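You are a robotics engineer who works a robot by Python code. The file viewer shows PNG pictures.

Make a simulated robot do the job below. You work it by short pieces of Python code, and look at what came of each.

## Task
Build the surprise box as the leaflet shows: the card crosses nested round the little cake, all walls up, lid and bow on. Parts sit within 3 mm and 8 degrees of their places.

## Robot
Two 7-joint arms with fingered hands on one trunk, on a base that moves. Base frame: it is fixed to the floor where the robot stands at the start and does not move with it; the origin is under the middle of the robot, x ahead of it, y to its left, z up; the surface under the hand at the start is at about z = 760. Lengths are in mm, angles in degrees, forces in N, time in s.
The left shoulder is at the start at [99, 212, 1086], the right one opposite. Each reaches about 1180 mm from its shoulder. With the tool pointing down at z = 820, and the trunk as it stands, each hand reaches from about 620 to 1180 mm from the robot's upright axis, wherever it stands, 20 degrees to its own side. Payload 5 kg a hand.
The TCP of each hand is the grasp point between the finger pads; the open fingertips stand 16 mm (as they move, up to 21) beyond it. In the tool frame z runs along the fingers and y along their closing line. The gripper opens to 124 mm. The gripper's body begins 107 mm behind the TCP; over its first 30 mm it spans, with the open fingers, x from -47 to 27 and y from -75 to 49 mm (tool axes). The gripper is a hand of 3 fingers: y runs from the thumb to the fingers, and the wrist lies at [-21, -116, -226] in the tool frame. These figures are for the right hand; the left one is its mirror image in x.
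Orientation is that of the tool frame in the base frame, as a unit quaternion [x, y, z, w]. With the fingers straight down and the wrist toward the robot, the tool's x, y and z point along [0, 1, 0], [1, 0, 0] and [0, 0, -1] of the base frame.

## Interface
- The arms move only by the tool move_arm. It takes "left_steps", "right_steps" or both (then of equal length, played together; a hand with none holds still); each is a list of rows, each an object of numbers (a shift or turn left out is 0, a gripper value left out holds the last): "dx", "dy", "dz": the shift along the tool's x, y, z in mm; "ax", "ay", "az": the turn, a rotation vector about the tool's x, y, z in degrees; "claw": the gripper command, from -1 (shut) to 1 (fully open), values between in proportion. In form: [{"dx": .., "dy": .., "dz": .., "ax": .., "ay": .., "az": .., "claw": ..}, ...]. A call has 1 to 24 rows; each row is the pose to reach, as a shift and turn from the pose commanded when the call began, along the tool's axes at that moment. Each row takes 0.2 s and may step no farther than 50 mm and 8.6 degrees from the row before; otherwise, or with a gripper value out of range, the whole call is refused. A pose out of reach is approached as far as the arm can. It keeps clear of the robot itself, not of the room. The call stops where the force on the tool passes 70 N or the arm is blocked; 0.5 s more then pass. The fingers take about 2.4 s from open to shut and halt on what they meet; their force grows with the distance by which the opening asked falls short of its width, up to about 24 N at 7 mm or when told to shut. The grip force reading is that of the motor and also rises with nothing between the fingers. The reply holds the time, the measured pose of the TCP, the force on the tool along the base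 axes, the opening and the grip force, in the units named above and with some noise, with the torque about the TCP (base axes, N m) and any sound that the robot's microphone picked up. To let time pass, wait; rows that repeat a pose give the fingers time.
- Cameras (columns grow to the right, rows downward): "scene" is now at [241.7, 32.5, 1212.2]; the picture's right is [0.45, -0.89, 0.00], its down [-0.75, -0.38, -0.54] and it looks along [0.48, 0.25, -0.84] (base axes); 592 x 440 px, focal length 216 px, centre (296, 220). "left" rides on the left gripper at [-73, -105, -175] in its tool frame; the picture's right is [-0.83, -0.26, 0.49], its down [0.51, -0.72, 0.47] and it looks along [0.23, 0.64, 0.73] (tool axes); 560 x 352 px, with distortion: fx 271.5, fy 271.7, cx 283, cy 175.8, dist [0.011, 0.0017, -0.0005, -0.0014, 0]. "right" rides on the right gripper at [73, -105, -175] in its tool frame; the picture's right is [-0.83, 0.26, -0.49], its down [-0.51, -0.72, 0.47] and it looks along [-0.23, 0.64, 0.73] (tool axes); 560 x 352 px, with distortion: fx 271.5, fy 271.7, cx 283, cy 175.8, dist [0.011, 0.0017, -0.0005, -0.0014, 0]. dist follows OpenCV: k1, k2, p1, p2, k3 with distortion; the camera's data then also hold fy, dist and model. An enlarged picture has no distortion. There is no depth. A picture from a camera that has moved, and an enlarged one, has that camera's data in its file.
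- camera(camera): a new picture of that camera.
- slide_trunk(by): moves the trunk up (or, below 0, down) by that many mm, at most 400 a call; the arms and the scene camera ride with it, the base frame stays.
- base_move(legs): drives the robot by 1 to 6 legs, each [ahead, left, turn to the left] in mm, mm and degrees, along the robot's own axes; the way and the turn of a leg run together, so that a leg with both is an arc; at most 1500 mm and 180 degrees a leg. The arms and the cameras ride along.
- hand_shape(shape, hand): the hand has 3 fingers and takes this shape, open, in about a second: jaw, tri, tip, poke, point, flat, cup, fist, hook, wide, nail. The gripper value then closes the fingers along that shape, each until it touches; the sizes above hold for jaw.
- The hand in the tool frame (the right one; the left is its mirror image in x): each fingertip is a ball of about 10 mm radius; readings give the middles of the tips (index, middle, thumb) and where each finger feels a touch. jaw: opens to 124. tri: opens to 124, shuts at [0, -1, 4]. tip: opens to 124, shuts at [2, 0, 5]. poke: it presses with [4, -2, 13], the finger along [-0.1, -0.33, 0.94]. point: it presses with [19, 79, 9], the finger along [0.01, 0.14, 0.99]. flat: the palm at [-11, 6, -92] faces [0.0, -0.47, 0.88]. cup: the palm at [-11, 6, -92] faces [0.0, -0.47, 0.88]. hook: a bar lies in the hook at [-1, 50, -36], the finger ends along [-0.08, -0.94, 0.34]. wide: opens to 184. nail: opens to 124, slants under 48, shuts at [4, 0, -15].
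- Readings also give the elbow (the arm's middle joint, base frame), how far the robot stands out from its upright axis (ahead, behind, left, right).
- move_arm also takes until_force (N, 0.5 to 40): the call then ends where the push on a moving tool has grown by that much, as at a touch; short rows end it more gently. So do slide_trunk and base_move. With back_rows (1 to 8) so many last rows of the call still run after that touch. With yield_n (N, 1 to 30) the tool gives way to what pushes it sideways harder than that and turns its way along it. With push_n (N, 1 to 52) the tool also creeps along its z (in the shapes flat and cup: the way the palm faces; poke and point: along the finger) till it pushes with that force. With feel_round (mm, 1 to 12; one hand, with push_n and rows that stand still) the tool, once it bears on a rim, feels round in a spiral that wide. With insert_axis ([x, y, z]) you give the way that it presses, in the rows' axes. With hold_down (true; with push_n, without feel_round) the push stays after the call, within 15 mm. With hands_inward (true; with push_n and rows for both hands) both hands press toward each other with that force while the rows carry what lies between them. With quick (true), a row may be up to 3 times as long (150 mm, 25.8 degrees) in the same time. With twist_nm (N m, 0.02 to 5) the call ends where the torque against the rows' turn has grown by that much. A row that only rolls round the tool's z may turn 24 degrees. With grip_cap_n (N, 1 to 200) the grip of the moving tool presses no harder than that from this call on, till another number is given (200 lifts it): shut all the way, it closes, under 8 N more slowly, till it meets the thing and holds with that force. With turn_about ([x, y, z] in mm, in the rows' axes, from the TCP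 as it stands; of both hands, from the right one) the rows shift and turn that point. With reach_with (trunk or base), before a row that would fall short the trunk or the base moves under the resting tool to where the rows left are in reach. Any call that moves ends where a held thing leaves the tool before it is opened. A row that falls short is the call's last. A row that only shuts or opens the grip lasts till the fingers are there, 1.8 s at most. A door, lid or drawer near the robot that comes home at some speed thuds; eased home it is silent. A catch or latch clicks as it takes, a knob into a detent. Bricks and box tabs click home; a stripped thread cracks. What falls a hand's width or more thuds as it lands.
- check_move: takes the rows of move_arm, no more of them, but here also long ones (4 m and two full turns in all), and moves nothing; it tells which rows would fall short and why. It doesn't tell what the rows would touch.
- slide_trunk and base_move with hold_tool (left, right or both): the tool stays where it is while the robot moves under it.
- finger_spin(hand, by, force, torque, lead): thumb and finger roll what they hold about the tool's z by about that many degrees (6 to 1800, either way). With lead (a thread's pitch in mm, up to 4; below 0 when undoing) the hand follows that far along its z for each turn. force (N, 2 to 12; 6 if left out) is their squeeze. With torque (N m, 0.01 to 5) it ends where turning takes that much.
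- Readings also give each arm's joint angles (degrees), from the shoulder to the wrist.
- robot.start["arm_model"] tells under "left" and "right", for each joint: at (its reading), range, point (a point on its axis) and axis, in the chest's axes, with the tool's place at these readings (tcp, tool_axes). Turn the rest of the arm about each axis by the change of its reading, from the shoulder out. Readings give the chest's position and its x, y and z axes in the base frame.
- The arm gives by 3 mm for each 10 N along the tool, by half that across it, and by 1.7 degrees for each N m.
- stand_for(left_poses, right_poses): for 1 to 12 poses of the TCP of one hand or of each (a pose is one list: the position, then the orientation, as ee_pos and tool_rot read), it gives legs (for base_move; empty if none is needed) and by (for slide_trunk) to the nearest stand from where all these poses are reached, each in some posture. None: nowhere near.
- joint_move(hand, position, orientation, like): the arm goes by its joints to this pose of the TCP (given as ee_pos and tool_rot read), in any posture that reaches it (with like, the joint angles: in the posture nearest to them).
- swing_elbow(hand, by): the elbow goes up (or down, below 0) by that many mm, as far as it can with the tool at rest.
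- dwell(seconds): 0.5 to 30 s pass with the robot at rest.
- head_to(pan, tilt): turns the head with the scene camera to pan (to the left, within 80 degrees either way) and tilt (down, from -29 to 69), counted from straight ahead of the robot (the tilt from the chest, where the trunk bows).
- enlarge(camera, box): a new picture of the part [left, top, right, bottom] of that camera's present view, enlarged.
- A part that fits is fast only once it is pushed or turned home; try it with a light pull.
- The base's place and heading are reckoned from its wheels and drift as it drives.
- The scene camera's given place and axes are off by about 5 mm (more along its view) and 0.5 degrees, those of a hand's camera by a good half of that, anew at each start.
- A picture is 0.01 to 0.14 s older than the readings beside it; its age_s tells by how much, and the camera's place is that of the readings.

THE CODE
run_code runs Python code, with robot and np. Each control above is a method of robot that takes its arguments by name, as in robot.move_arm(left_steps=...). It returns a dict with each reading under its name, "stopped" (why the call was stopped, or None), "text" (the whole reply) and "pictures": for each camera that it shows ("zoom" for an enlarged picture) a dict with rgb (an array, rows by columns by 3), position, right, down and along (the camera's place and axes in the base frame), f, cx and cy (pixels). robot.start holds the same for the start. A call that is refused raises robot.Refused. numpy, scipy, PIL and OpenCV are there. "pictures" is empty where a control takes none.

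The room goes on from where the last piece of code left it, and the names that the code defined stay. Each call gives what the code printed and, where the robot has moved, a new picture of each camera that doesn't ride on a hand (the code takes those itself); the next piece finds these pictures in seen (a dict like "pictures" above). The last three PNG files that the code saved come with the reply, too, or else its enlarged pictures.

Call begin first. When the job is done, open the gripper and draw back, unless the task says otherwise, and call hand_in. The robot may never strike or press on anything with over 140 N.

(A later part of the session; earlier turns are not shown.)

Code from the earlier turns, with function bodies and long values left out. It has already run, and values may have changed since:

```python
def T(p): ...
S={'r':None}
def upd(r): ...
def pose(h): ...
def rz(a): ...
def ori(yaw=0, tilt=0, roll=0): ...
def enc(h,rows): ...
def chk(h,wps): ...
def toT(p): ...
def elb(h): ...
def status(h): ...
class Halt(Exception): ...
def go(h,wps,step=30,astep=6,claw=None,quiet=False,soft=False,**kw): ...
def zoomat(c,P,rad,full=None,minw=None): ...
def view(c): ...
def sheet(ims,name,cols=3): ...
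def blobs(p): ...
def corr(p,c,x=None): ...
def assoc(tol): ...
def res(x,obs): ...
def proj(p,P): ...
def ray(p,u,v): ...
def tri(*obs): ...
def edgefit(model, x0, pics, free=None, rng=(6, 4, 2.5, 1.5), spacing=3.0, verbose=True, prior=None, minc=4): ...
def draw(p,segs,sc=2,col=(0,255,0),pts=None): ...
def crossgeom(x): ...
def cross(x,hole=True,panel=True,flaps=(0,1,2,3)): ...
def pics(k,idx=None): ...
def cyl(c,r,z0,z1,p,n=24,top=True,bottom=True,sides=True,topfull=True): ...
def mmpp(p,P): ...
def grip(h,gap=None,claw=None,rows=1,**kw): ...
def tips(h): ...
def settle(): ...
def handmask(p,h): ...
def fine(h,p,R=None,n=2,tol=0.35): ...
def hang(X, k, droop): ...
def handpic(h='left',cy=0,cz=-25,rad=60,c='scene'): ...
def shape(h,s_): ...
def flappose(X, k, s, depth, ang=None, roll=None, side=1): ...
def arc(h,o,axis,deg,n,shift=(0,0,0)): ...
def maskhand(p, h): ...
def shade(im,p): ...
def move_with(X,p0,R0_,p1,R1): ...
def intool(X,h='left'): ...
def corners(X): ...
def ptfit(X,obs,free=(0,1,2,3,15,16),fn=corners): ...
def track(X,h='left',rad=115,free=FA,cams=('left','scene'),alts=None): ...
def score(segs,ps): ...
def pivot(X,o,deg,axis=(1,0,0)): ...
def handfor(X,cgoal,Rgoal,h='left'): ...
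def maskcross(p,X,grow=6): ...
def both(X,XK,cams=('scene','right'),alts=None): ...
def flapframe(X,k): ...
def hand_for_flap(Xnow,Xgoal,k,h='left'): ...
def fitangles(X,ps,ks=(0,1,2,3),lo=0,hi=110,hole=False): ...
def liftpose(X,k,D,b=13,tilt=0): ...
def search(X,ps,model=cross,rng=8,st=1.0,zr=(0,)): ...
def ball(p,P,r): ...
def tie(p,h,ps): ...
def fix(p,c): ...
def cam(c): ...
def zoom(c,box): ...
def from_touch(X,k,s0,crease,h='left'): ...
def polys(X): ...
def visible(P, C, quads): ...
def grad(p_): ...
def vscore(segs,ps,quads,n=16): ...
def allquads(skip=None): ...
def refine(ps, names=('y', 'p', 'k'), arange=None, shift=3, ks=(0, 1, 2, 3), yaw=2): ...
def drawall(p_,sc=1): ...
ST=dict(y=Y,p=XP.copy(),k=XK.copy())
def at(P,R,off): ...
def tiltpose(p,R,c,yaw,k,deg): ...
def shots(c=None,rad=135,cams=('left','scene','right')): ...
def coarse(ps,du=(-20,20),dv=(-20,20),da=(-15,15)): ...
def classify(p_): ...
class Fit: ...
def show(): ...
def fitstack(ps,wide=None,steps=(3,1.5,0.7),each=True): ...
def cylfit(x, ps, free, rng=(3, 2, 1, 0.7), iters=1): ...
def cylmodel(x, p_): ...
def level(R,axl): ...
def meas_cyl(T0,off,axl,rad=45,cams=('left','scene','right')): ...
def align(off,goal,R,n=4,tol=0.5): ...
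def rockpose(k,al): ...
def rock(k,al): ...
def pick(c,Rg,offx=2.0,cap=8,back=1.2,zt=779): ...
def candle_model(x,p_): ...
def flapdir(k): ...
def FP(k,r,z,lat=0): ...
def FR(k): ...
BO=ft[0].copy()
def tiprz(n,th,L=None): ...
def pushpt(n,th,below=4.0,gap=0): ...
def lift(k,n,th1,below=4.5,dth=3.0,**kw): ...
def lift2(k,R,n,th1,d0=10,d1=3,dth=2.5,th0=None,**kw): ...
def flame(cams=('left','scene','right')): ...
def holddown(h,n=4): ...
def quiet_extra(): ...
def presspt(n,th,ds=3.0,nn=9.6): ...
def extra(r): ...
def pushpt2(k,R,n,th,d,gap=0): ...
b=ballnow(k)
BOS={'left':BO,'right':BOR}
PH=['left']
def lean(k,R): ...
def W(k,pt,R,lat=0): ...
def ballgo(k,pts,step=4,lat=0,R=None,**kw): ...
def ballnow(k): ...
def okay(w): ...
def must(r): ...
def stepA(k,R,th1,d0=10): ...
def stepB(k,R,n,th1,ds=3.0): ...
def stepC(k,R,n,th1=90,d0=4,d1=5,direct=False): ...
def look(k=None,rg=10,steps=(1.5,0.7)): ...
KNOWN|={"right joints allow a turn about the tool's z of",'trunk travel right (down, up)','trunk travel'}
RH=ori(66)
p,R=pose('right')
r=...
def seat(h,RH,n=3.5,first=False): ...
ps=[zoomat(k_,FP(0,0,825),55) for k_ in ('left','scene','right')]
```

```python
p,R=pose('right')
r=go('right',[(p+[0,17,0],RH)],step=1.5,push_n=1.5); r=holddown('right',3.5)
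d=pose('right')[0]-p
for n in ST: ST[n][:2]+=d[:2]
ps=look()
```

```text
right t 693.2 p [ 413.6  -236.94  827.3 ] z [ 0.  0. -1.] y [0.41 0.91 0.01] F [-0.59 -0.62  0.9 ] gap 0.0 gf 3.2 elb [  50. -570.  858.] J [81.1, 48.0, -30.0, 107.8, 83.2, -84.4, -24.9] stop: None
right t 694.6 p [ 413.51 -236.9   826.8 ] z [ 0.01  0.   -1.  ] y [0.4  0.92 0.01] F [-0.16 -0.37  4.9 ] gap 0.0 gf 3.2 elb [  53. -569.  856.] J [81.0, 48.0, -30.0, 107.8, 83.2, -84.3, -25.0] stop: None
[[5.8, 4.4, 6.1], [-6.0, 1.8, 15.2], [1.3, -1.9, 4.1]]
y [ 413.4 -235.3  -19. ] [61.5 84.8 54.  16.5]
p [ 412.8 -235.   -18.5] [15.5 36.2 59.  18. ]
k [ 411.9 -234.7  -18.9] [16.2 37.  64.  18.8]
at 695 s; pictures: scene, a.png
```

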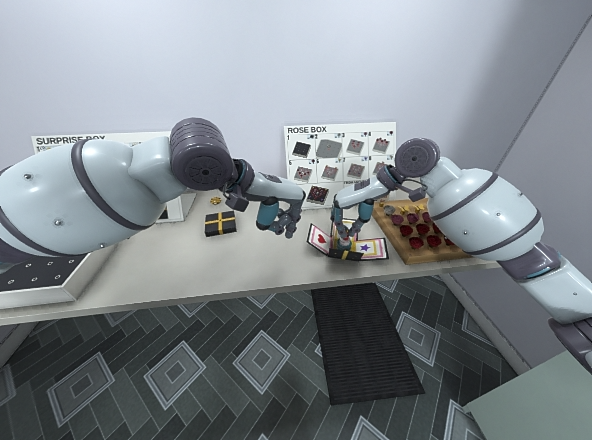

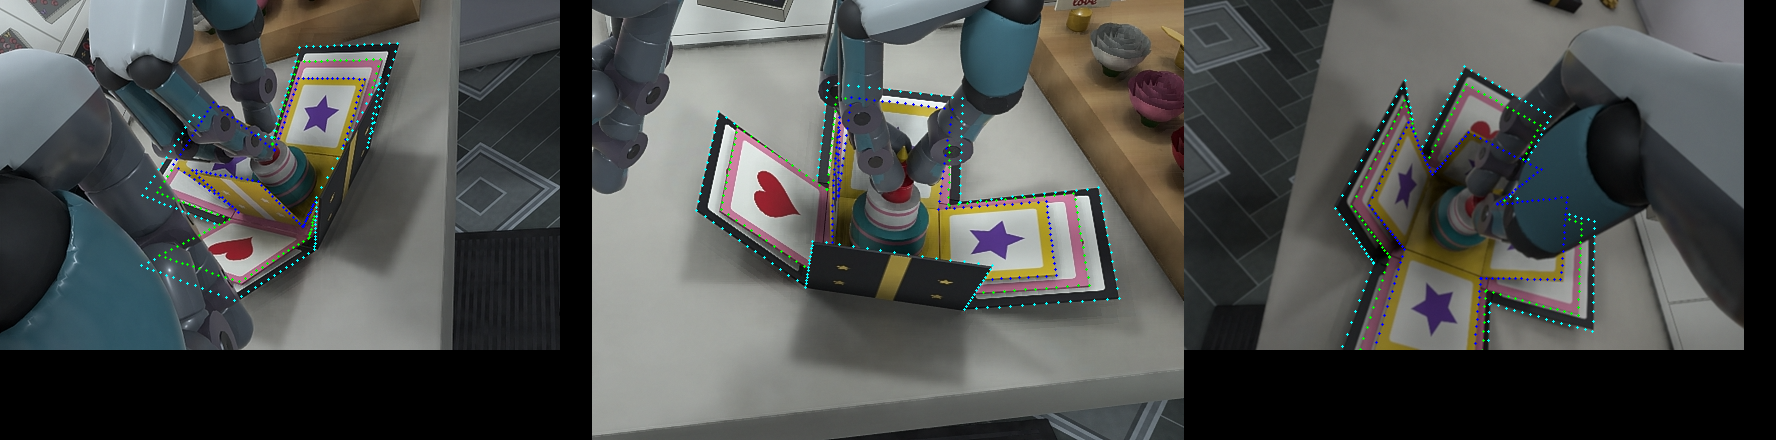

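```python
def FPy(k,r,z,lat,yaw):
    a=np.radians(yaw+90*k); e=np.array([np.cos(a),np.sin(a),0]); c=ST['k'][:3].copy(); c[2]=z; return c+e*r+np.array([-e[1],e[0],0])*lat
y0=ST['k'][3]; Rt=ori(-10,0,-10)
rr=98; zz=761.9+(rr-44.6)*np.tan(np.radians(ST['k'][8]))
Pp=lambda yaw,lat=-53.6,z=zz: (at(FPy(1,rr,z,lat,yaw),Rt,BO),Rt)
w=[(at(FPy(1,130,880,-30,y0),Rt,BO),Rt),Pp(y0,-60,850),Pp(y0,-59)]
print(okay(w))
go('left',w[:2],step=20,quiet=True); must(go('left',w[2:],step=6,until_force=3))
holddown('right',2.5)
r=go('left',[Pp(y_) for y_ in np.linspace(y0-1,3,16)],step=4,until_force=6); status('right')
go('left',[Pp(3,-62),Pp(3,-62,860),(at(FPy(1,140,890,20,3),Rt,BO),Rt)],step=15,quiet=True); settle()
for n in ST: ST[n][3]+=3-y0
ps=look()
```

```text
ok
left t 699.9 p [ 500.73 -156.82  803.3 ] z [-0.03 -0.17 -0.98] y [ 0.98 -0.18  0.  ] F [-0.01 -0.54  0.8 ] gap 0.0 gf 0.1 elb [245. 336. 953.] J [110.4, 20.9, -75.8, 97.8, 46.2, -75.6, 68.4] stop: None
right t 701.4 p [ 413.98 -237.32  827.2 ] z [ 0.  0. -1.] y [0.4  0.92 0.01] F [-0.69 -0.36  0.8 ] gap 0.0 gf 3.0 elb [  55. -572.  858.] J [81.0, 48.0, -30.0, 107.8, 83.2, -84.4, -24.9] stop: None
[[6.1, 4.4, 6.1], [-6.3, 1.9, 15.0], [1.1, -1.8, 3.9]]
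left t 705.2 p [ 460.28 -128.24  806.7 ] z [-0.03 -0.16 -0.99] y [ 0.99 -0.17 -0.01] F [ 0.68  0.58 -0.8 ] gap 0.0 gf 0.1 elb [229. 368. 952.] J [109.8, 25.1, -75.7, 106.0, 45.9, -78.8, 71.6] stop: None
right t 705.2 p [ 413.7 -237.2  827. ] z [ 0.  0. -1.] y [0.4  0.92 0.01] F [-0.4 -0.7  0.8] gap 0.0 gf 3.4 elb [  55. -572.  858.] J [81.0, 48.0, -29.9, 107.8, 83.2, -84.4, -24.9] stop: None
y [ 411.6 -233.8   -3. ] [59.2 84.8 54.  18.8]
p [ 411.3 -234.1   -2.6] [15.5 35.5 59.  18.8]
k [ 410.7 -233.8   -4.3] [17.8 34.8 62.5 16.5]
at 708 s; pictures: scene, a.png
```

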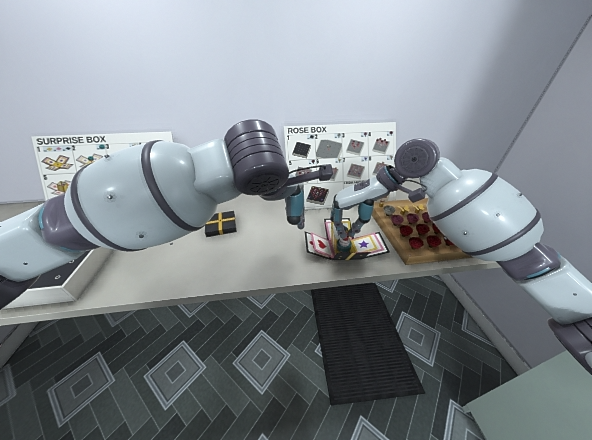

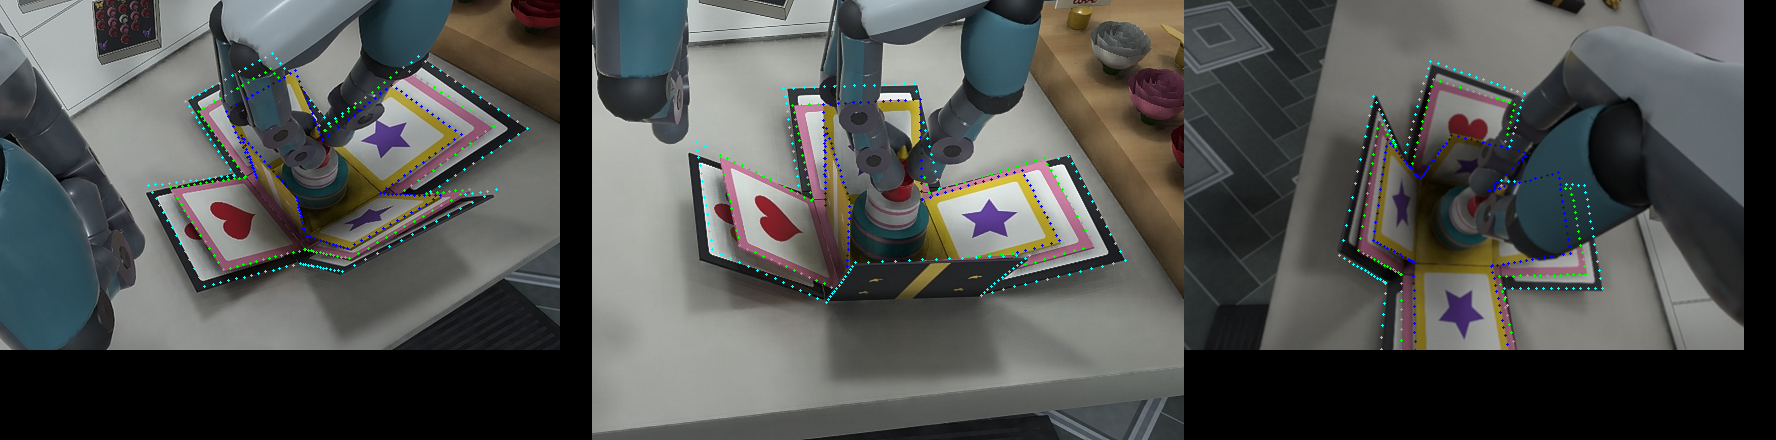

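```python
holddown('right',4)
ps=shots(rad=130)
fitstack(ps,wide={('k',1):(10,40),('k',3):(10,26),('k',0):(10,26),('y',1):(76,96),('k',2):(55,70)},steps=(1.5,0.7))
fitstack(ps,steps=(0.7,))
sheet([drawall(p_,1) for p_ in ps],'a.png',3); status('right'); print(S['r'].get('right_still pressing with'))
```

```text
right t 710.0 p [ 414.1  -237.04  826.5 ] z [ 0.01  0.01 -1.  ] y [0.4  0.91 0.01] F [ 1.01 -0.43  4.8 ] gap 0.0 gf 3.0 elb [  52. -571.  859.] J [80.8, 47.9, -30.0, 107.8, 83.1, -84.2, -25.0] stop: None
[[7.6, 5.0, 6.9], [-6.0, 3.6, 15.2], [1.7, -2.1, 4.0]]
y [ 411.9 -234.4   -3. ] [61.5 85.  54.  18. ]
p [ 411.9 -234.4   -2.8] [14.8 34.8 59.  18. ]
k [ 411.3 -233.8   -5.2] [16.8 28.  62.5 17.5]
y [ 412.2 -234.4   -3. ] [59.2 85.  54.  18. ]
p [ 411.9 -234.4   -2.6] [15.5 34.8 58.3 17.2]
k [ 411.3 -233.8   -5.4] [17.5 28.  62.5 18.2]
right t 710.0 p [ 414.1  -237.04  826.5 ] z [ 0.01  0.01 -1.  ] y [0.4  0.91 0.01] F [ 1.01 -0.43  4.8 ] gap 0.0 gf 3.0 elb [  52. -571.  859.] J [80.8, 47.9, -30.0, 107.8, 83.1, -84.2, -25.0] stop: None
4
at 710 s; pictures: scene, a.png
```

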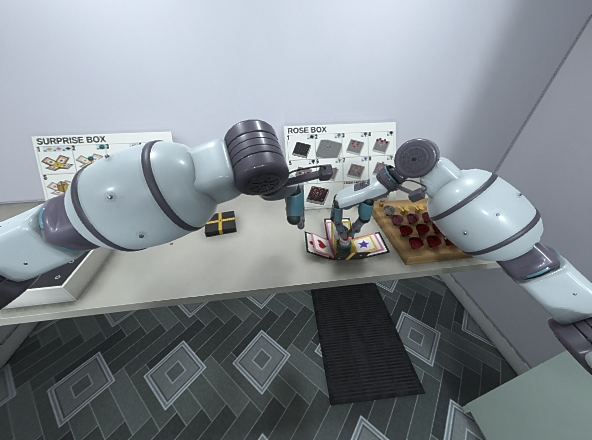

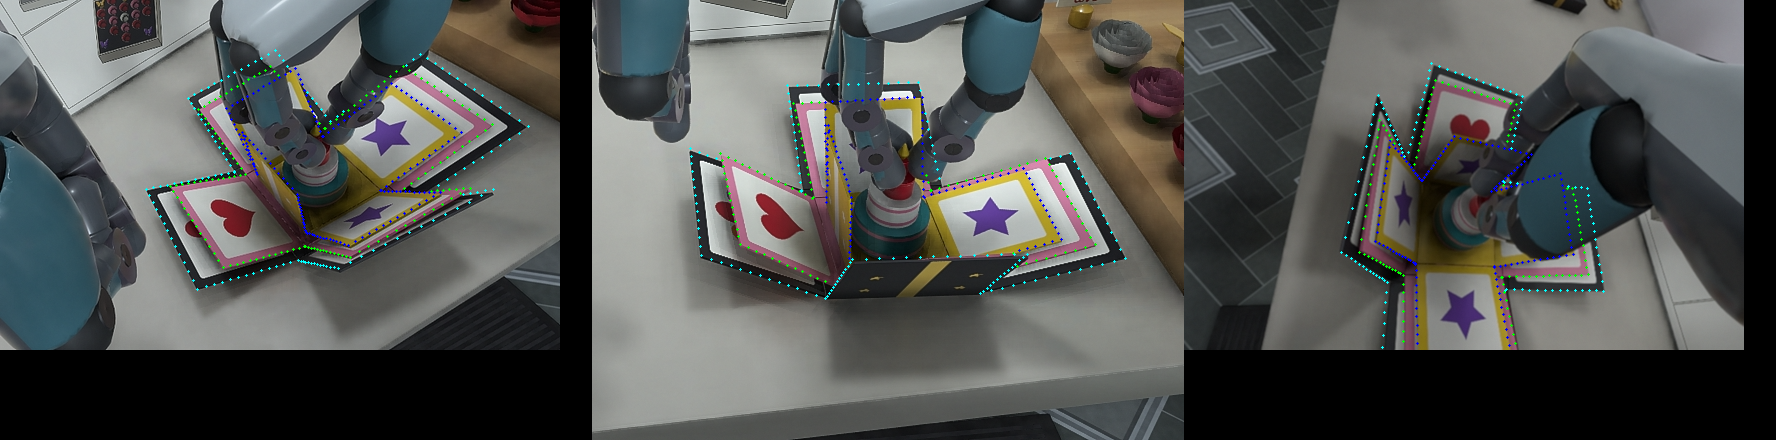

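```python
yw=ST['k'][3]
NR=[ori(yw-90,8,28),ori(yw-90,10,3),ori(yw-90,10,18)]
w=[W(1,[110,890],ori(-55,5,0),lat=90),W(2,[110,870],NR[1],lat=-20)]
print(okay(w+[W(2,[64,860],NR[1]),W(2,[64,835],NR[1]),W(2,[94,815],NR[1]),W(2,[77,807],NR[2]),W(2,[40,822],NR[2])]))
go('left',w,step=20,astep=6); status('right')
stepB(2,NR[1],'p',36); status('right')
a=[zoomat(c,FP(2,60,815),65) for c in ('left','right')]
stepC(2,NR[2],'y',89); status('right')
go('left',[W(1,[110,890],ori(-55,5,0),lat=90)],step=20,quiet=True); settle()
ps=look(2)
```

```text
ok
left t 713.5 p [ 307.97 -202.21  874.6 ] z [ 0.04 -0.18 -0.98] y [-0.11 -0.98  0.18] F [0.71 0.13 0.3 ] gap 0.0 gf 0.1 elb [233. 366. 965.] J [110.9, 25.0, -71.5, 109.9, 89.7, -59.2, -16.9] stop: None
right t 713.5 p [ 413.91 -236.97  826.4 ] z [ 0.  0. -1.] y [0.4  0.91 0.01] F [ 1.53 -0.76  4.3 ] gap 0.0 gf 3.0 elb [  50. -571.  859.] J [80.8, 47.9, -30.0, 107.8, 83.1, -84.2, -25.1] stop: None
over [ 63.56 835.32   0.76] [ 64.4  834.83]
pressed [ 92.41 814.69  -0.54] [ 93.2  815.67]
right t 720.5 p [ 413.05 -237.47  826.3 ] z [ 0.  0. -1.] y [0.4  0.91 0.01] F [ 0.33 -0.25  5.  ] gap 0.0 gf 3.2 elb [  50. -569.  856.] J [80.8, 48.0, -30.0, 107.8, 83.1, -84.2, -25.0] stop: None
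lift y 2 ball [ 41.42 823.41  -0.49] goal [ 41.49 822.4 ] None
right t 728.3 p [ 413.36 -237.49  826.5 ] z [ 0.  0. -1.] y [0.4  0.92 0.01] F [-0.78  0.22  4.3 ] gap 0.0 gf 2.3 elb [  50. -569.  856.] J [80.8, 48.0, -29.9, 107.8, 83.1, -84.2, -25.0] stop: None
y [ 412.5 -234.    -2.8] [57.8 84.2 90.2 20.2]
p [ 411.9 -234.3   -2.8] [16.2 34.8 35.  17.2]
k [ 411.3 -233.1   -5.4] [16.8 27.2 38.  18.2]
at 731 s; pictures: scene, a.png
```

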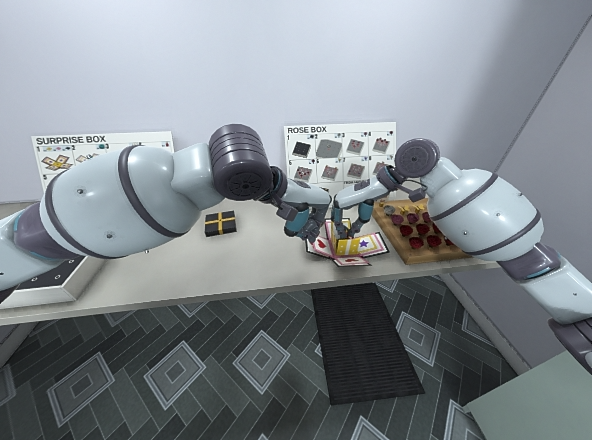

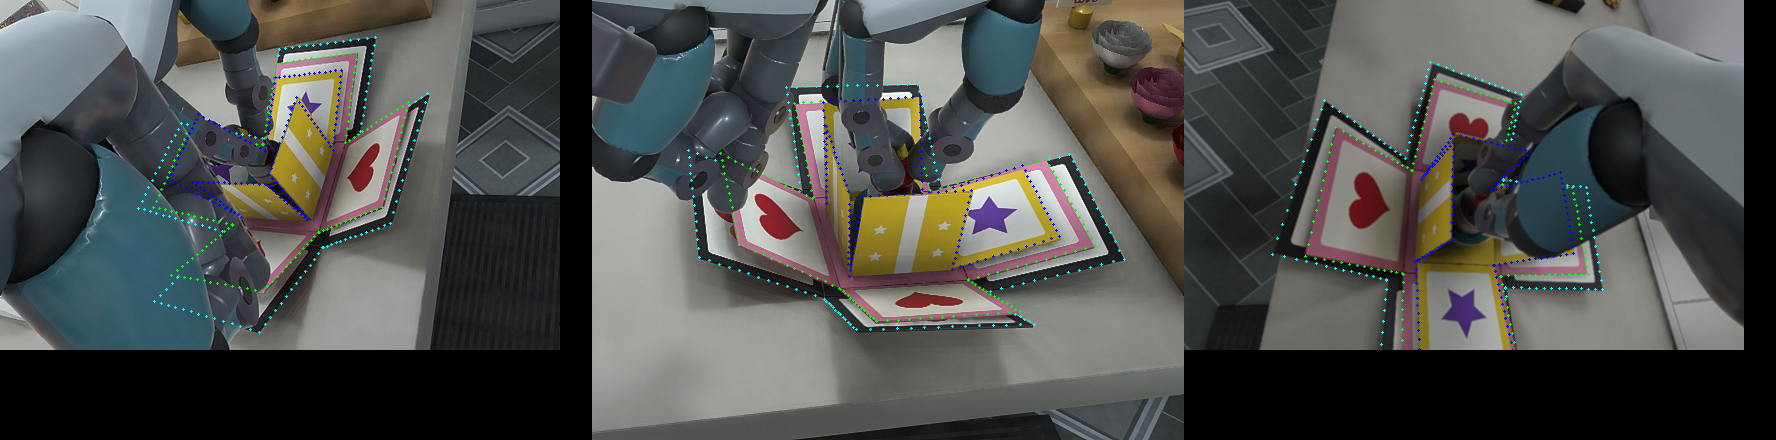

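```python
for R in (ori(-80,6,-27),ori(-70,4,-24),ori(-60,0,-22),ori(-60,0,-30),ori(-50,0,-25)):
    print(np.degrees(np.arctan2(*lean(0,R))).round(), okay([W(0,[100,850],R),W(0,[73,810],R),W(0,[39,822],R)])[:150], '|', okay([W(0,[142,800],R),W(0,[126,774],R),W(0,[105,812],R)])[:150])
```

```text
24.0 ok | ok
23.0 ok | ok
24.0 ok | ok
30.0 ok | ok
27.0 ok | ok
at 731 s; pictures: scene
```

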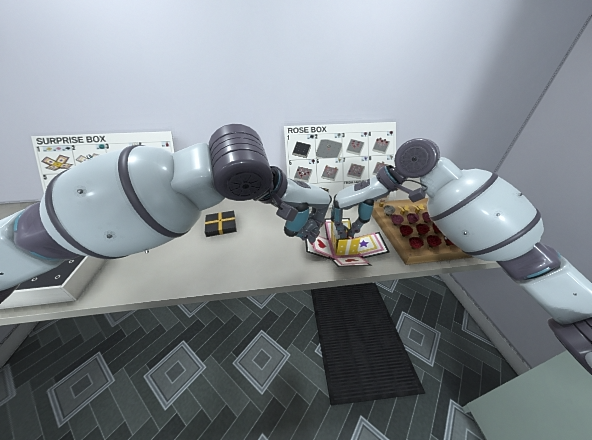

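```python
LR=[ori(yw,0,-42),ori(yw,0,-15),ori(yw,0,-36)]
FRr=[ori(-66,0,-28),ori(-80,6,-12),ori(-80,6,-30)]
go('left',[W(1,[95,870],LR[2])],step=20,quiet=True)
stepC(1,LR[2],'y',90,direct=True); status('right')
w=[W(1,[120,880],ori(-30,0,-30)),W(0,[105,875],ori(-60,0,-28),lat=90),W(0,[105,850],FRr[2])]
print(okay(w)); go('left',w,step=18,astep=6)
stepC(0,FRr[2],'y',89.5,direct=True); status('right')
go('left',[W(0,[105,880],ori(-60,0,-28),lat=100)],step=20,quiet=True); settle()
ps=look(0)
```

```text
lift y 1 ball [ 40.37 823.88   1.2 ] goal [ 40.49 822.58] None
right t 740.6 p [ 413.27 -237.45  826.2 ] z [ 0.  0. -1.] y [0.4  0.91 0.01] F [-0.69 -0.36  4.3 ] gap 0.0 gf 3.0 elb [  55. -573.  855.] J [81.0, 48.0, -29.9, 107.9, 83.2, -84.4, -24.9] stop: None
ok
left t 744.6 p [ 520.69 -240.58  851.2 ] z [-0.48 -0.19 -0.86] y [ 0.22 -0.97  0.09] F [ 0.08 -0.58 -1.1 ] gap 0.0 gf 0.0 elb [264. 175. 959.] J [110.6, 1.2, -58.3, 48.6, 103.9, -81.0, -27.3] stop: None
lift y 0 ball [ 41.4  822.44  -2.65] goal [ 40.99 822.49] None
right t 752.8 p [ 413.46 -237.53  826.1 ] z [ 0.    0.01 -1.  ] y [0.4  0.92 0.01] F [-1.36 -0.4   3.9 ] gap 0.0 gf 3.0 elb [  53. -574.  855.] J [81.0, 47.9, -29.9, 107.7, 83.2, -84.4, -25.0] stop: None
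y [ 411.9 -234.3   -4. ] [101.2  90.8  88.8  18. ]
p [ 412.2 -234.3   -2.6] [15.2 34.  35.  17.2]
k [ 411.9 -233.4   -5.4] [16.5 26.5 38.  18.2]
at 755 s; pictures: scene, a.png
```

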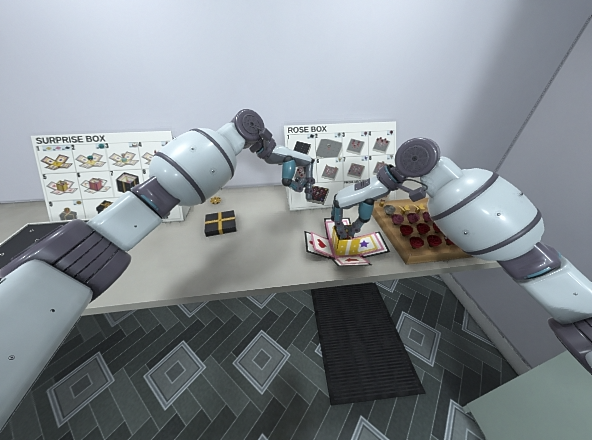

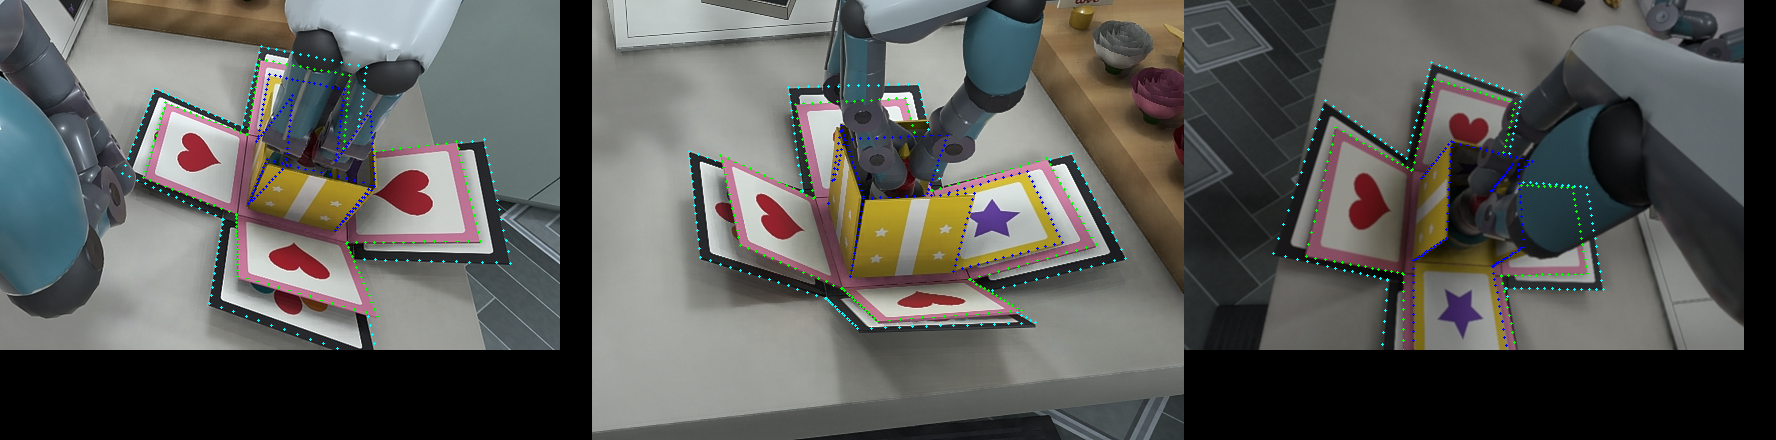

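```python
def unseat(h,dz=85):
    r=grip(h,gap=7,rows=2); r=settle(); print(r[h+'_fingertips'],r.get(h+'_touch'))
    p,R=pose(h); go(h,[(p+[0,0,22],R)],step=4,quiet=True); go(h,[(p+[0,0,dz],R)],step=15)
unseat('right')
go('right',[(np.array([400,-370,930.]),ori(40))],step=20,astep=5)
shape('right','poke'); settle()
ST['y'][7]=88
ps=look(0)
```

```text
[[12.1, 13.3, 4.6], [-13.9, 9.8, 4.7], [-0.7, -14.5, 3.5]] [[7.5, 11.1, 10.5], [-6.5, 6.3, 14.7], None]
right t 760.9 p [ 412.57 -237.05  911.2 ] z [ 0.    0.01 -1.  ] y [0.4  0.92 0.01] F [ 0.4 -0.6  0.8] gap 7.0 gf 0.0 elb [  86. -564.  888.] J [89.0, 47.0, -28.8, 107.4, 86.8, -90.9, -20.8] stop: None
right t 763.8 p [ 401.89 -371.24  928.9 ] z [ 0. -0. -1.] y [0.76 0.65 0.  ] F [-0.27 -0.64 -0.7 ] gap 7.0 gf 0.1 elb [ -11. -640.  925.] J [81.3, 61.0, -20.5, 110.5, 82.8, -85.5, -6.2] stop: None
y [ 413.4 -231.4   -4. ] [89.2 88.5 88.8 18. ]
p [ 413.4 -231.4   -2.6] [17.2 34.8 35.  18. ]
k [ 413.4 -230.5   -5.6] [16.2 27.2 37.2 18.2]
at 766 s; pictures: scene, a.png
```

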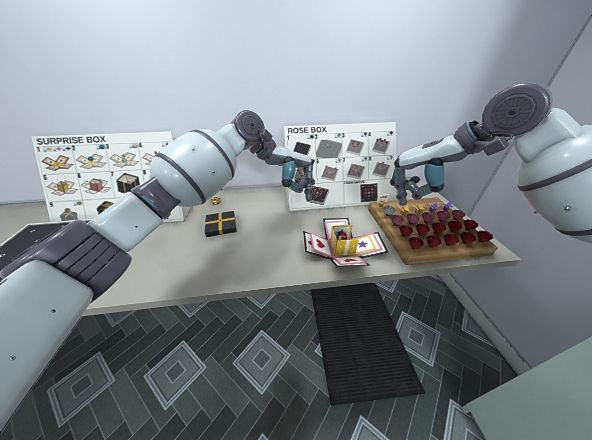

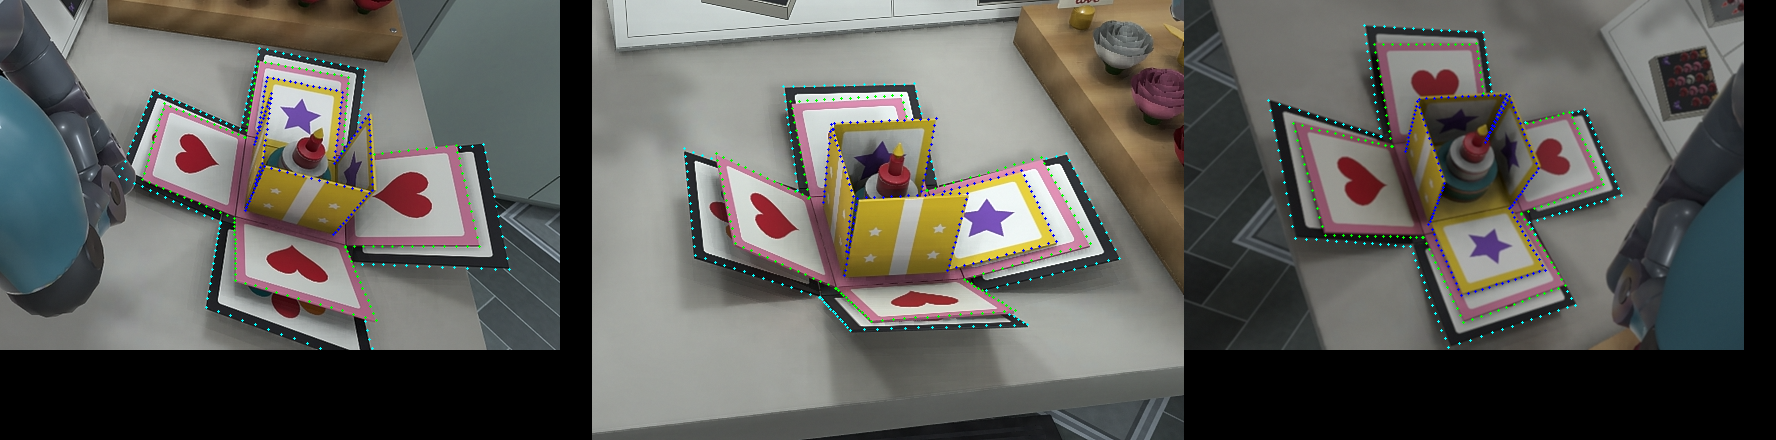

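```python
ps=[zoomat(c,[410,-410,800],95) for c in ('left','scene')]
segs=[[[330,-393,785.4],[560,-393,785.4]],[[330,-405,815],[560,-405,815]]]
pts=[[u,-405,815] for u in (360,400,440,480)]
sheet([draw(p_,np.array(segs,float),1.5,pts=pts) for p_ in ps if p_ is not None],'a.png',2)
status('right'); print(settle()['right_fingertips'])
```

```text
right t 765.9 p [ 401.14 -370.71  929.9 ] z [ 0. -0. -1.] y [0.76 0.65 0.  ] F [-0.25 -0.33  0.9 ] gap 0.2 gf 0.0 elb [  -9. -637.  928.] J [81.3, 61.0, -20.5, 110.5, 82.8, -85.6, -6.2] stop: None
[[4.7, 0.6, 3.9], [-12.8, -4.2, -56.5], [8.1, -3.2, -49.8]]
at 766 s; pictures: scene, a.png
```

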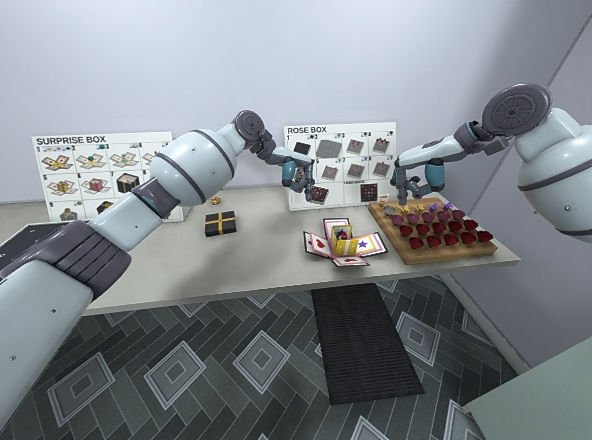

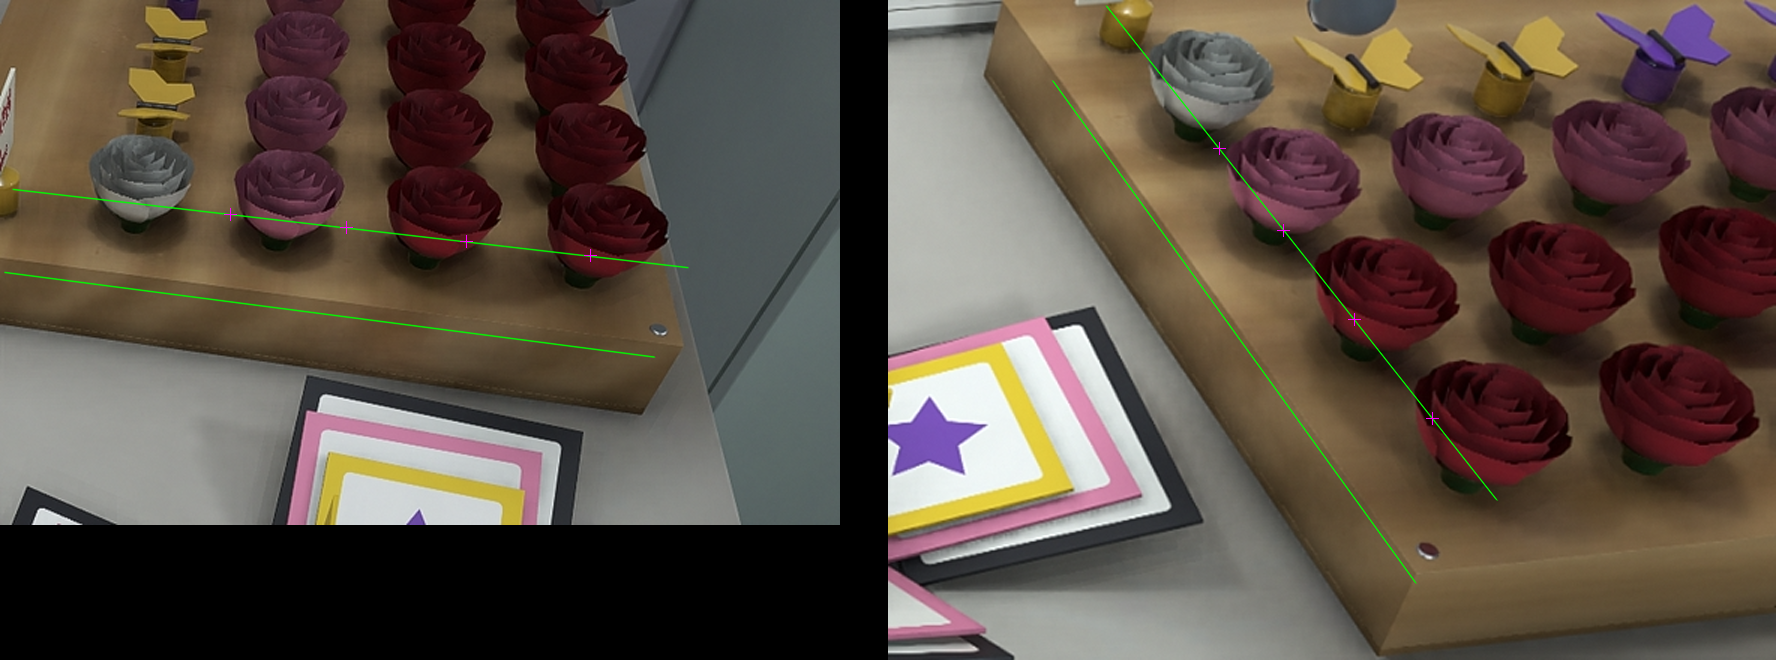

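```python
def seat(h,RH,n=4,dx=0):
    c=ST['k'][:3].copy()*0.5+ST['y'][:3]*0.5; c[2]=0; o=[dx,2.0,4.3]
    go(h,[(at(c+[0,0,885],RH,o),RH)],step=18,astep=6,quiet=True)
    for i in range(3):
        r=grip(h,gap=8,rows=2,grip_cap_n=200); r=settle(); ft=np.array(r[h+'_fingertips'])
        if np.abs(ft[:,1]).max()<17: break
    print(ft.tolist())
    go(h,[(at(c+[0,0,856],RH,o),RH)],step=12,quiet=True); fine(h,at(c+[0,0,849],RH,o),RH,n=2)
    must(go(h,[(at(c+[0,0,825.5],RH,o),RH)],step=2.5,until_force=2.5,quiet=True)); fine(h,at(c+[0,0,825],RH,o),RH,n=1)
    r=grip(h,gap=1.5,rows=2,grip_cap_n=3); r=settle(); print(r[h+'_fingertips'],r[h+'_finger_gap'],r[h+'_grip_force'],r.get(h+'_touch'))
    p,R=pose(h); go(h,[(p+[0,0,-9],RH)],step=0.8,until_force=1.5,quiet=True)
    r=holddown(h,n); print(r[h+'_fingertips'])
LH=ori(-95)
go('left',[(np.array([480,-150,925.]),ori(-80))],step=18,quiet=True); shape('left','tri')
seat('left',LH)
ps=[zoomat(k_,FP(0,0,815),65) for k_ in ('left','scene','right')]
sheet([drawall(p_,1) for p_ in ps],'a.png',3)
```

```text
[[-11.9, 14.4, 5.2], [11.9, 13.7, 4.6], [0.5, -15.1, 3.0]]
left t 777.8 p [ 413.59 -229.55  854.3 ] z [ 0. -0. -1.] y [-0.09 -1.    0.  ] F [ 0.46 -0.2  -0.3 ] gap 8.4 gf 0.0 elb [259. 269. 954.] J [110.4, 12.5, -66.9, 87.1, 88.5, -74.2, -26.1] stop: None
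left t 781.5 p [ 413.59 -228.25  830.6 ] z [-0.  0. -1.] y [-0.09 -1.   -0.  ] F [-0.62 -0.17  0.1 ] gap 8.4 gf 0.1 elb [256. 270. 948.] J [109.3, 12.9, -68.4, 87.0, 87.7, -72.8, -26.7] stop: None
[[-12.8, 5.7, 5.5], [12.0, 7.8, 4.9], [-1.6, -8.3, 2.9]] 0.0 3.3 [[-5.3, 3.8, 5.0], [3.7, 5.2, 5.2], [-0.7, -0.5, 4.1]]
  >> stopped in row 4 (left hand): the force on the tool changed by as much as was asked; the commanded pose now lies on the row's line, as far along as the tool got
left t 785.7 p [ 413.43 -229.16  828.4 ] z [ 0.  0. -1.] y [-0.09 -1.   -0.  ] F [ 0.07 -0.35  3.9 ] gap 0.0 gf 2.5 elb [257. 268. 942.] J [109.1, 12.9, -68.4, 87.0, 87.6, -72.7, -26.9] stop: None
[[-4.8, 3.0, 4.7], [5.5, 2.7, 9.7], [-0.9, -0.3, 3.6]]
[[-12.2, 6.1, 5.1], [12.0, 7.8, 4.9], [-1.6, -8.3, 2.9]]
at 786 s; pictures: scene, a.png
```

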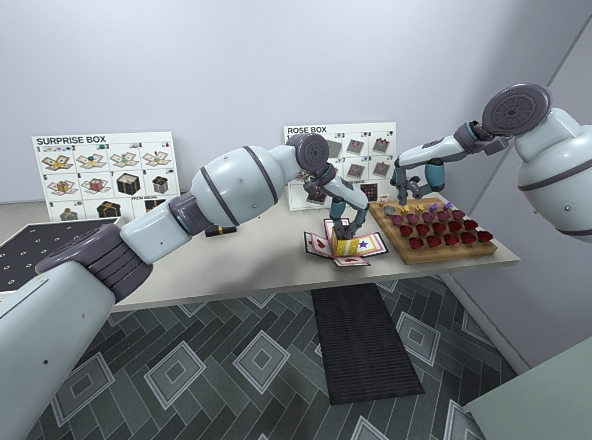

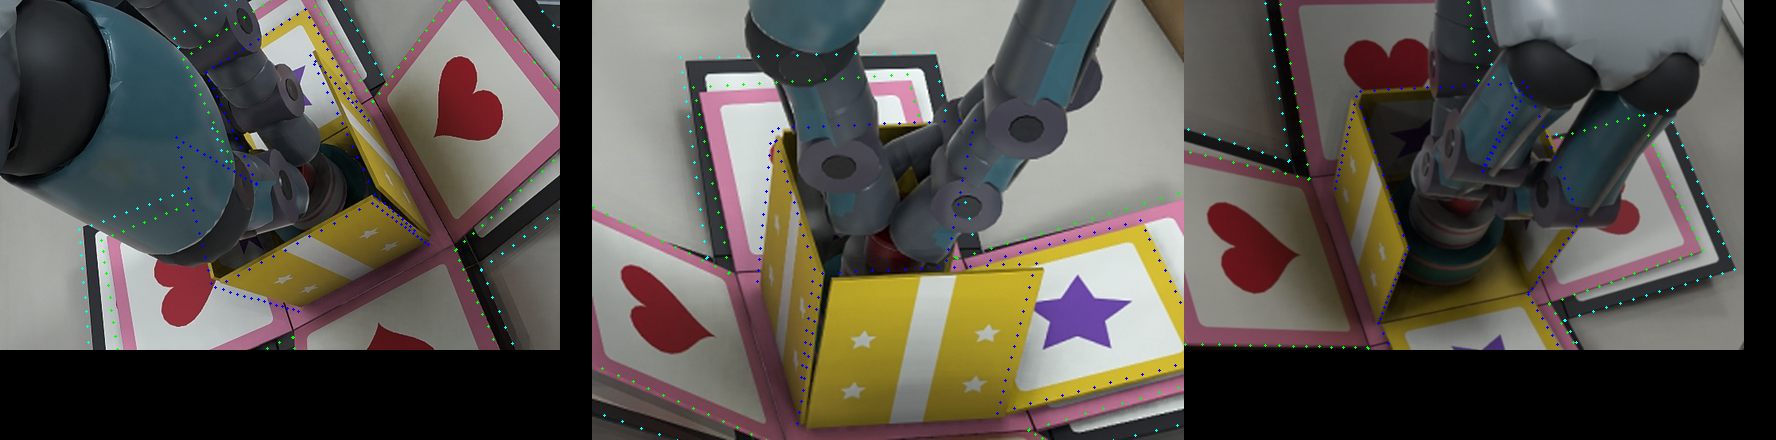

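```python
def relocate():
    ps=shots(rad=130); F=Fit(ps,3); F.shift('ypk',(1.5,0.7)); F=Fit(ps,2); F.shift('ypk',(0.6,0.3)); print(ST['k'][:4]); return ps
relocate()
PH[0]='right'; BOS['right']=np.array([4.8,1.0,3.9]); yw=ST['k'][3]
RR=[ori(yw,0,15),ori(yw,0,15),ori(yw,0,34)]
print([np.degrees(np.arctan2(*lean(3,R))).round() for R in RR])
print(okay([W(3,[130,860],RR[0]),W(3,[132,776],RR[0]),W(3,[90,826],RR[0]),W(3,[64,835],RR[1]),W(3,[77,807],RR[2]),W(3,[40,822],RR[2])]))
go('right',[W(3,[132,870],RR[0])],step=15,astep=5)
go('right',[W(3,[134,815],RR[0])],step=10,until_force=4); settle()
ps=[zoomat(k_,FP(3,140,810),70) for k_ in ('left','scene','right')]
sheet([drawall(p_,1) for p_ in ps if p_ is not None],'a.png',3)
```

```text
[ 413.02 -231.75  761.9    -5.61]
[np.float64(9.0), np.float64(9.0), np.float64(28.0)]
ok
right t 789.8 p [ 398.74 -370.23  895.6 ] z [-0.01  0.17 -0.99] y [0.98 0.22 0.03] F [-0.46  0.2   0.5 ] gap 0.2 gf 0.0 elb [ -50. -655.  912.] J [71.4, 64.2, -16.9, 116.7, 71.8, -78.3, 24.7] stop: None
Traceback (most recent call last):
  File "code137", line 8, in <module>
    go('right',[W(3,[132,870],RR[0])],step=15,astep=5)
    ~~^^^^^^^^^^^^^^^^^^^^^^^^^^^^^^^^^^^^^^^^^^^^^^^^
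  File "code11", line 28, in go
    if e2[1]<-650 and e2[0]<230 and e2[1]<e[1]-0.5: status(h); raise Halt('elbow near cabinet')
                                                               ^^^^^^^^^^^^^^^^^^^^^^^^^^^^^^^^
Halt: elbow near cabinet
at 790 s; pictures: scene, 1564_zoom.png, 1566_zoom.png, 1568_zoom.png
```

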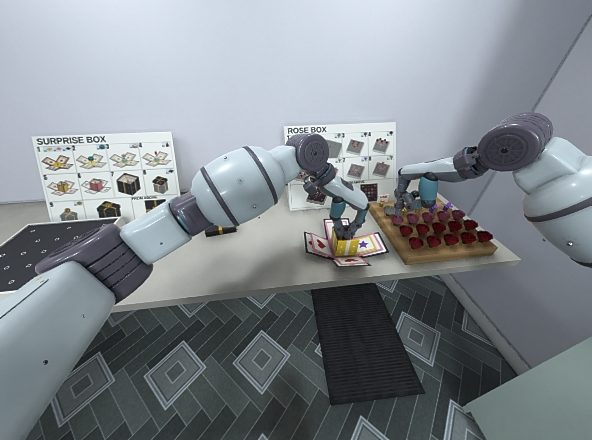

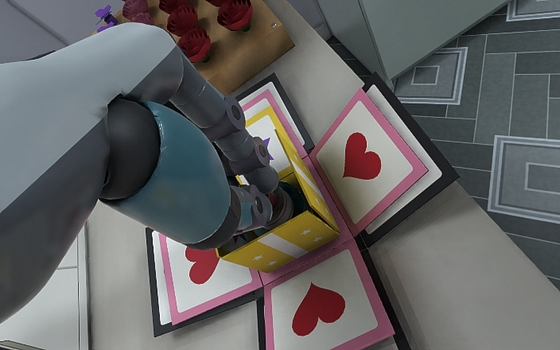

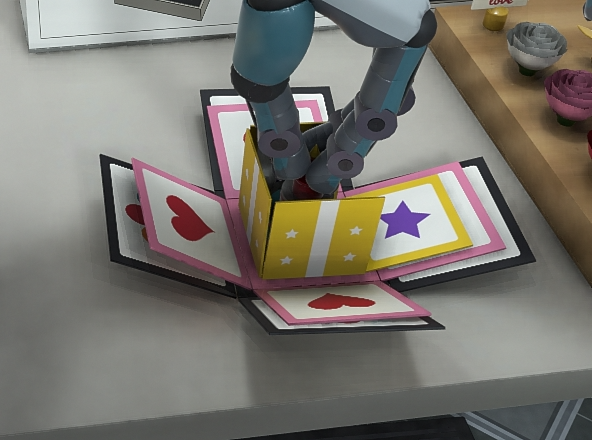

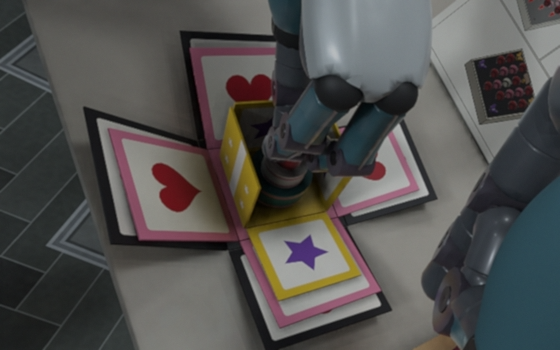

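```python
r=upd(robot.swing_elbow(hand='right',by=-100)); extra(r); status('right'); status('left')
print(okay([W(3,[130,860],RR[0]),W(3,[132,776],RR[0]),W(3,[90,826],RR[0]),W(3,[64,835],RR[1]),W(3,[77,807],RR[2]),W(3,[40,822],RR[2])]))
go('right',[W(3,[132,870],RR[0])],step=15,astep=5)
go('right',[W(3,[134,815],RR[0])],step=10,until_force=4); settle()
ps=[zoomat(k_,FP(3,140,810),70) for k_ in ('left','scene','right')]
sheet([drawall(p_,1) for p_ in ps if p_ is not None],'a.png',3)
```

```text
right t 791.1 p [ 398.74 -370.23  895.8 ] z [-0.01  0.17 -0.99] y [0.98 0.22 0.03] F [0.38 0.38 0.2 ] gap 0.2 gf 0.2 elb [ -10. -581.  816.] J [66.9, 48.0, -1.4, 116.7, 62.7, -94.5, 18.0] stop: None
left t 791.1 p [ 412.11 -228.16  829.4 ] z [ 0.  0. -1.] y [-0.09 -1.   -0.  ] F [-0.13  0.71  3.3 ] gap 0.0 gf 2.8 elb [258. 269. 945.] J [109.2, 12.9, -68.3, 87.1, 87.6, -72.8, -26.8] stop: None
ok
right t 792.8 p [ 397.32 -369.74  872.3 ] z [ 0.03  0.26 -0.96] y [ 1.  -0.1 -0. ] F [0.76 0.   0.1 ] gap 0.2 gf 0.1 elb [ -25. -571.  789.] J [62.1, 46.2, 0.6, 120.2, 53.7, -95.0, 35.7] stop: None
right t 795.7 p [ 399.71 -369.99  816.7 ] z [ 0.02  0.25 -0.97] y [ 0.99 -0.1  -0.  ] F [0.26 1.63 0.  ] gap 0.2 gf 0.0 elb [ -58. -567.  766.] J [56.0, 44.7, 0.7, 119.9, 49.6, -90.3, 33.9] stop: None
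at 796 s; pictures: scene, a.png
```

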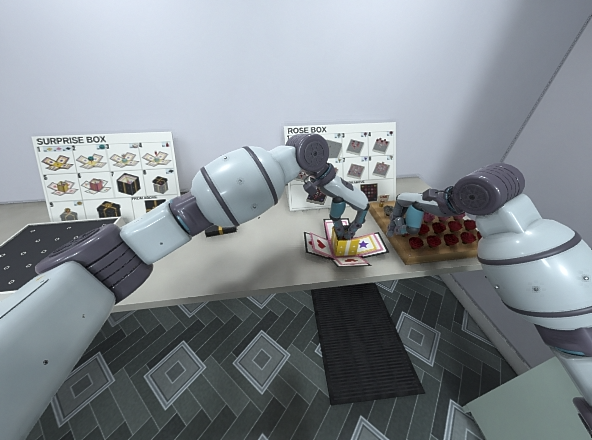

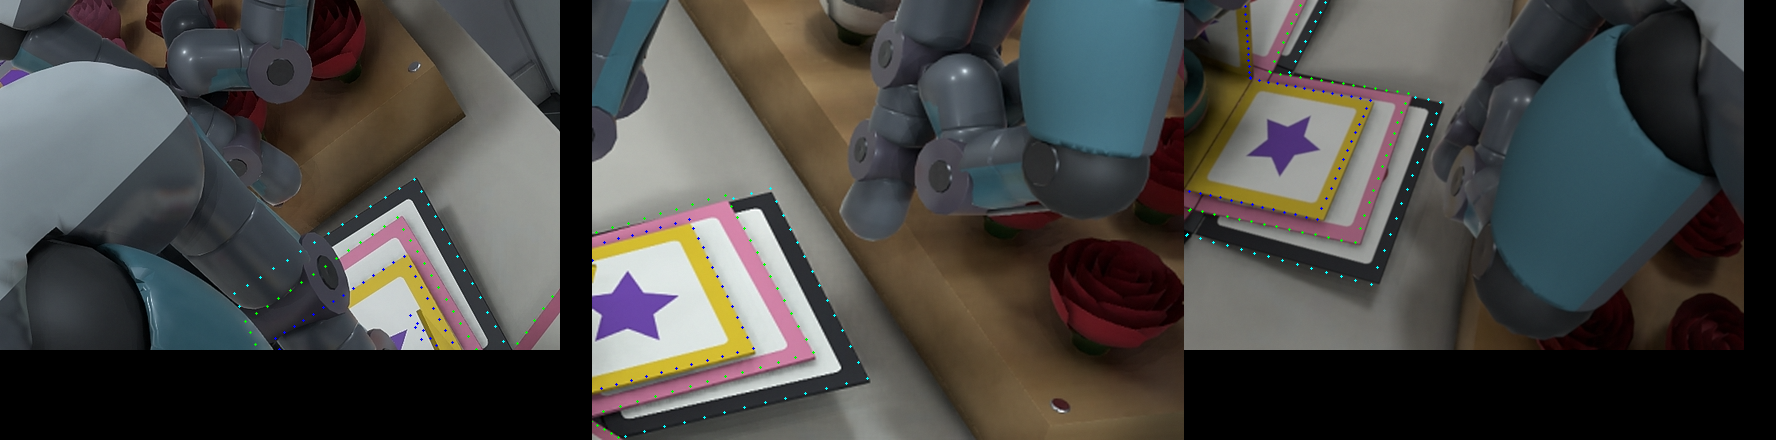

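```python
k=3; R=ori(yw,0,13)
s=pushpt2(k,R,'k',ST['k'][7+k],9,gap=2); print(s)
must(ballgo(k,[s+[1,20],s],step=4,R=R,until_force=3,quiet=True)); settle(); print('under',ballnow(k),s,S['r'].get('right_touch'))
a=[zoomat(k_,FP(3,120,800),70) for k_ in ('scene','right')]
must(lift2(k,R,'k',40,d0=9,d1=5,until_force=5)); print(S['r'].get('right_touch')); status('left')
b=[zoomat(k_,FP(3,120,800),70) for k_ in ('scene','right')]
sheet(a+[drawall(p_,1) for p_ in b],'a.png',2)
```

```text
[131.81 776.8 ]
  >> stopped in row 3 (right hand): the force on the tool changed by as much as was asked; the commanded pose now lies on the row's line, as far along as the tool got
Traceback (most recent call last):
  File "code139", line 3, in <module>
    must(ballgo(k,[s+[1,20],s],step=4,R=R,until_force=3,quiet=True)); settle(); print('under',ballnow(k),s,S['r'].get('right_touch'))
    ~~~~^^^^^^^^^^^^^^^^^^^^^^^^^^^^^^^^^^^^^^^^^^^^^^^^^^^^^^^^^^^^
  File "code123", line 11, in must
    if r['stopped']: raise Halt(r['stopped'])
                     ^^^^^^^^^^^^^^^^^^^^^^^^
Halt: stopped in row 3 (right hand): the force on the tool changed by as much as was asked; the commanded pose now lies on the row's line, as far along as the tool got
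at 799 s; pictures: scene
```

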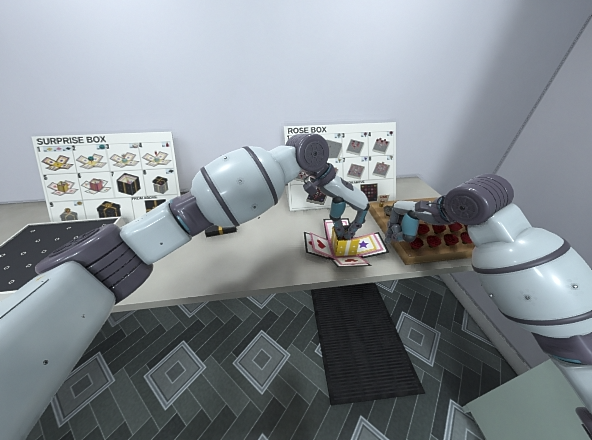

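```python
r=settle(); status('right'); print(ballnow(3),r.get('right_touch'),r['right_moment'],r.get('right_mean force'))
ps=[zoomat(k_,FP(3,140,800),70) for k_ in ('left','scene','right')]
sheet([drawall(p_,1) for p_ in ps if p_ is not None],'a.png',3)
```

```text
right t 800.0 p [ 396.97 -368.5   791.1 ] z [ 0.02  0.22 -0.97] y [ 0.99 -0.1  -0.  ] F [0.26 0.11 0.6 ] gap 0.2 gf 0.0 elb [ -63. -560.  760.] J [54.1, 44.6, -0.5, 120.1, 47.1, -88.8, 33.4] stop: None
[132.13 788.36  -1.58] [None, [-24.8, 13.8, -32.7], None] [-0.03, 0.01, 0.05] [0.27, 1.2, 0.79]
at 800 s; pictures: scene, a.png
```

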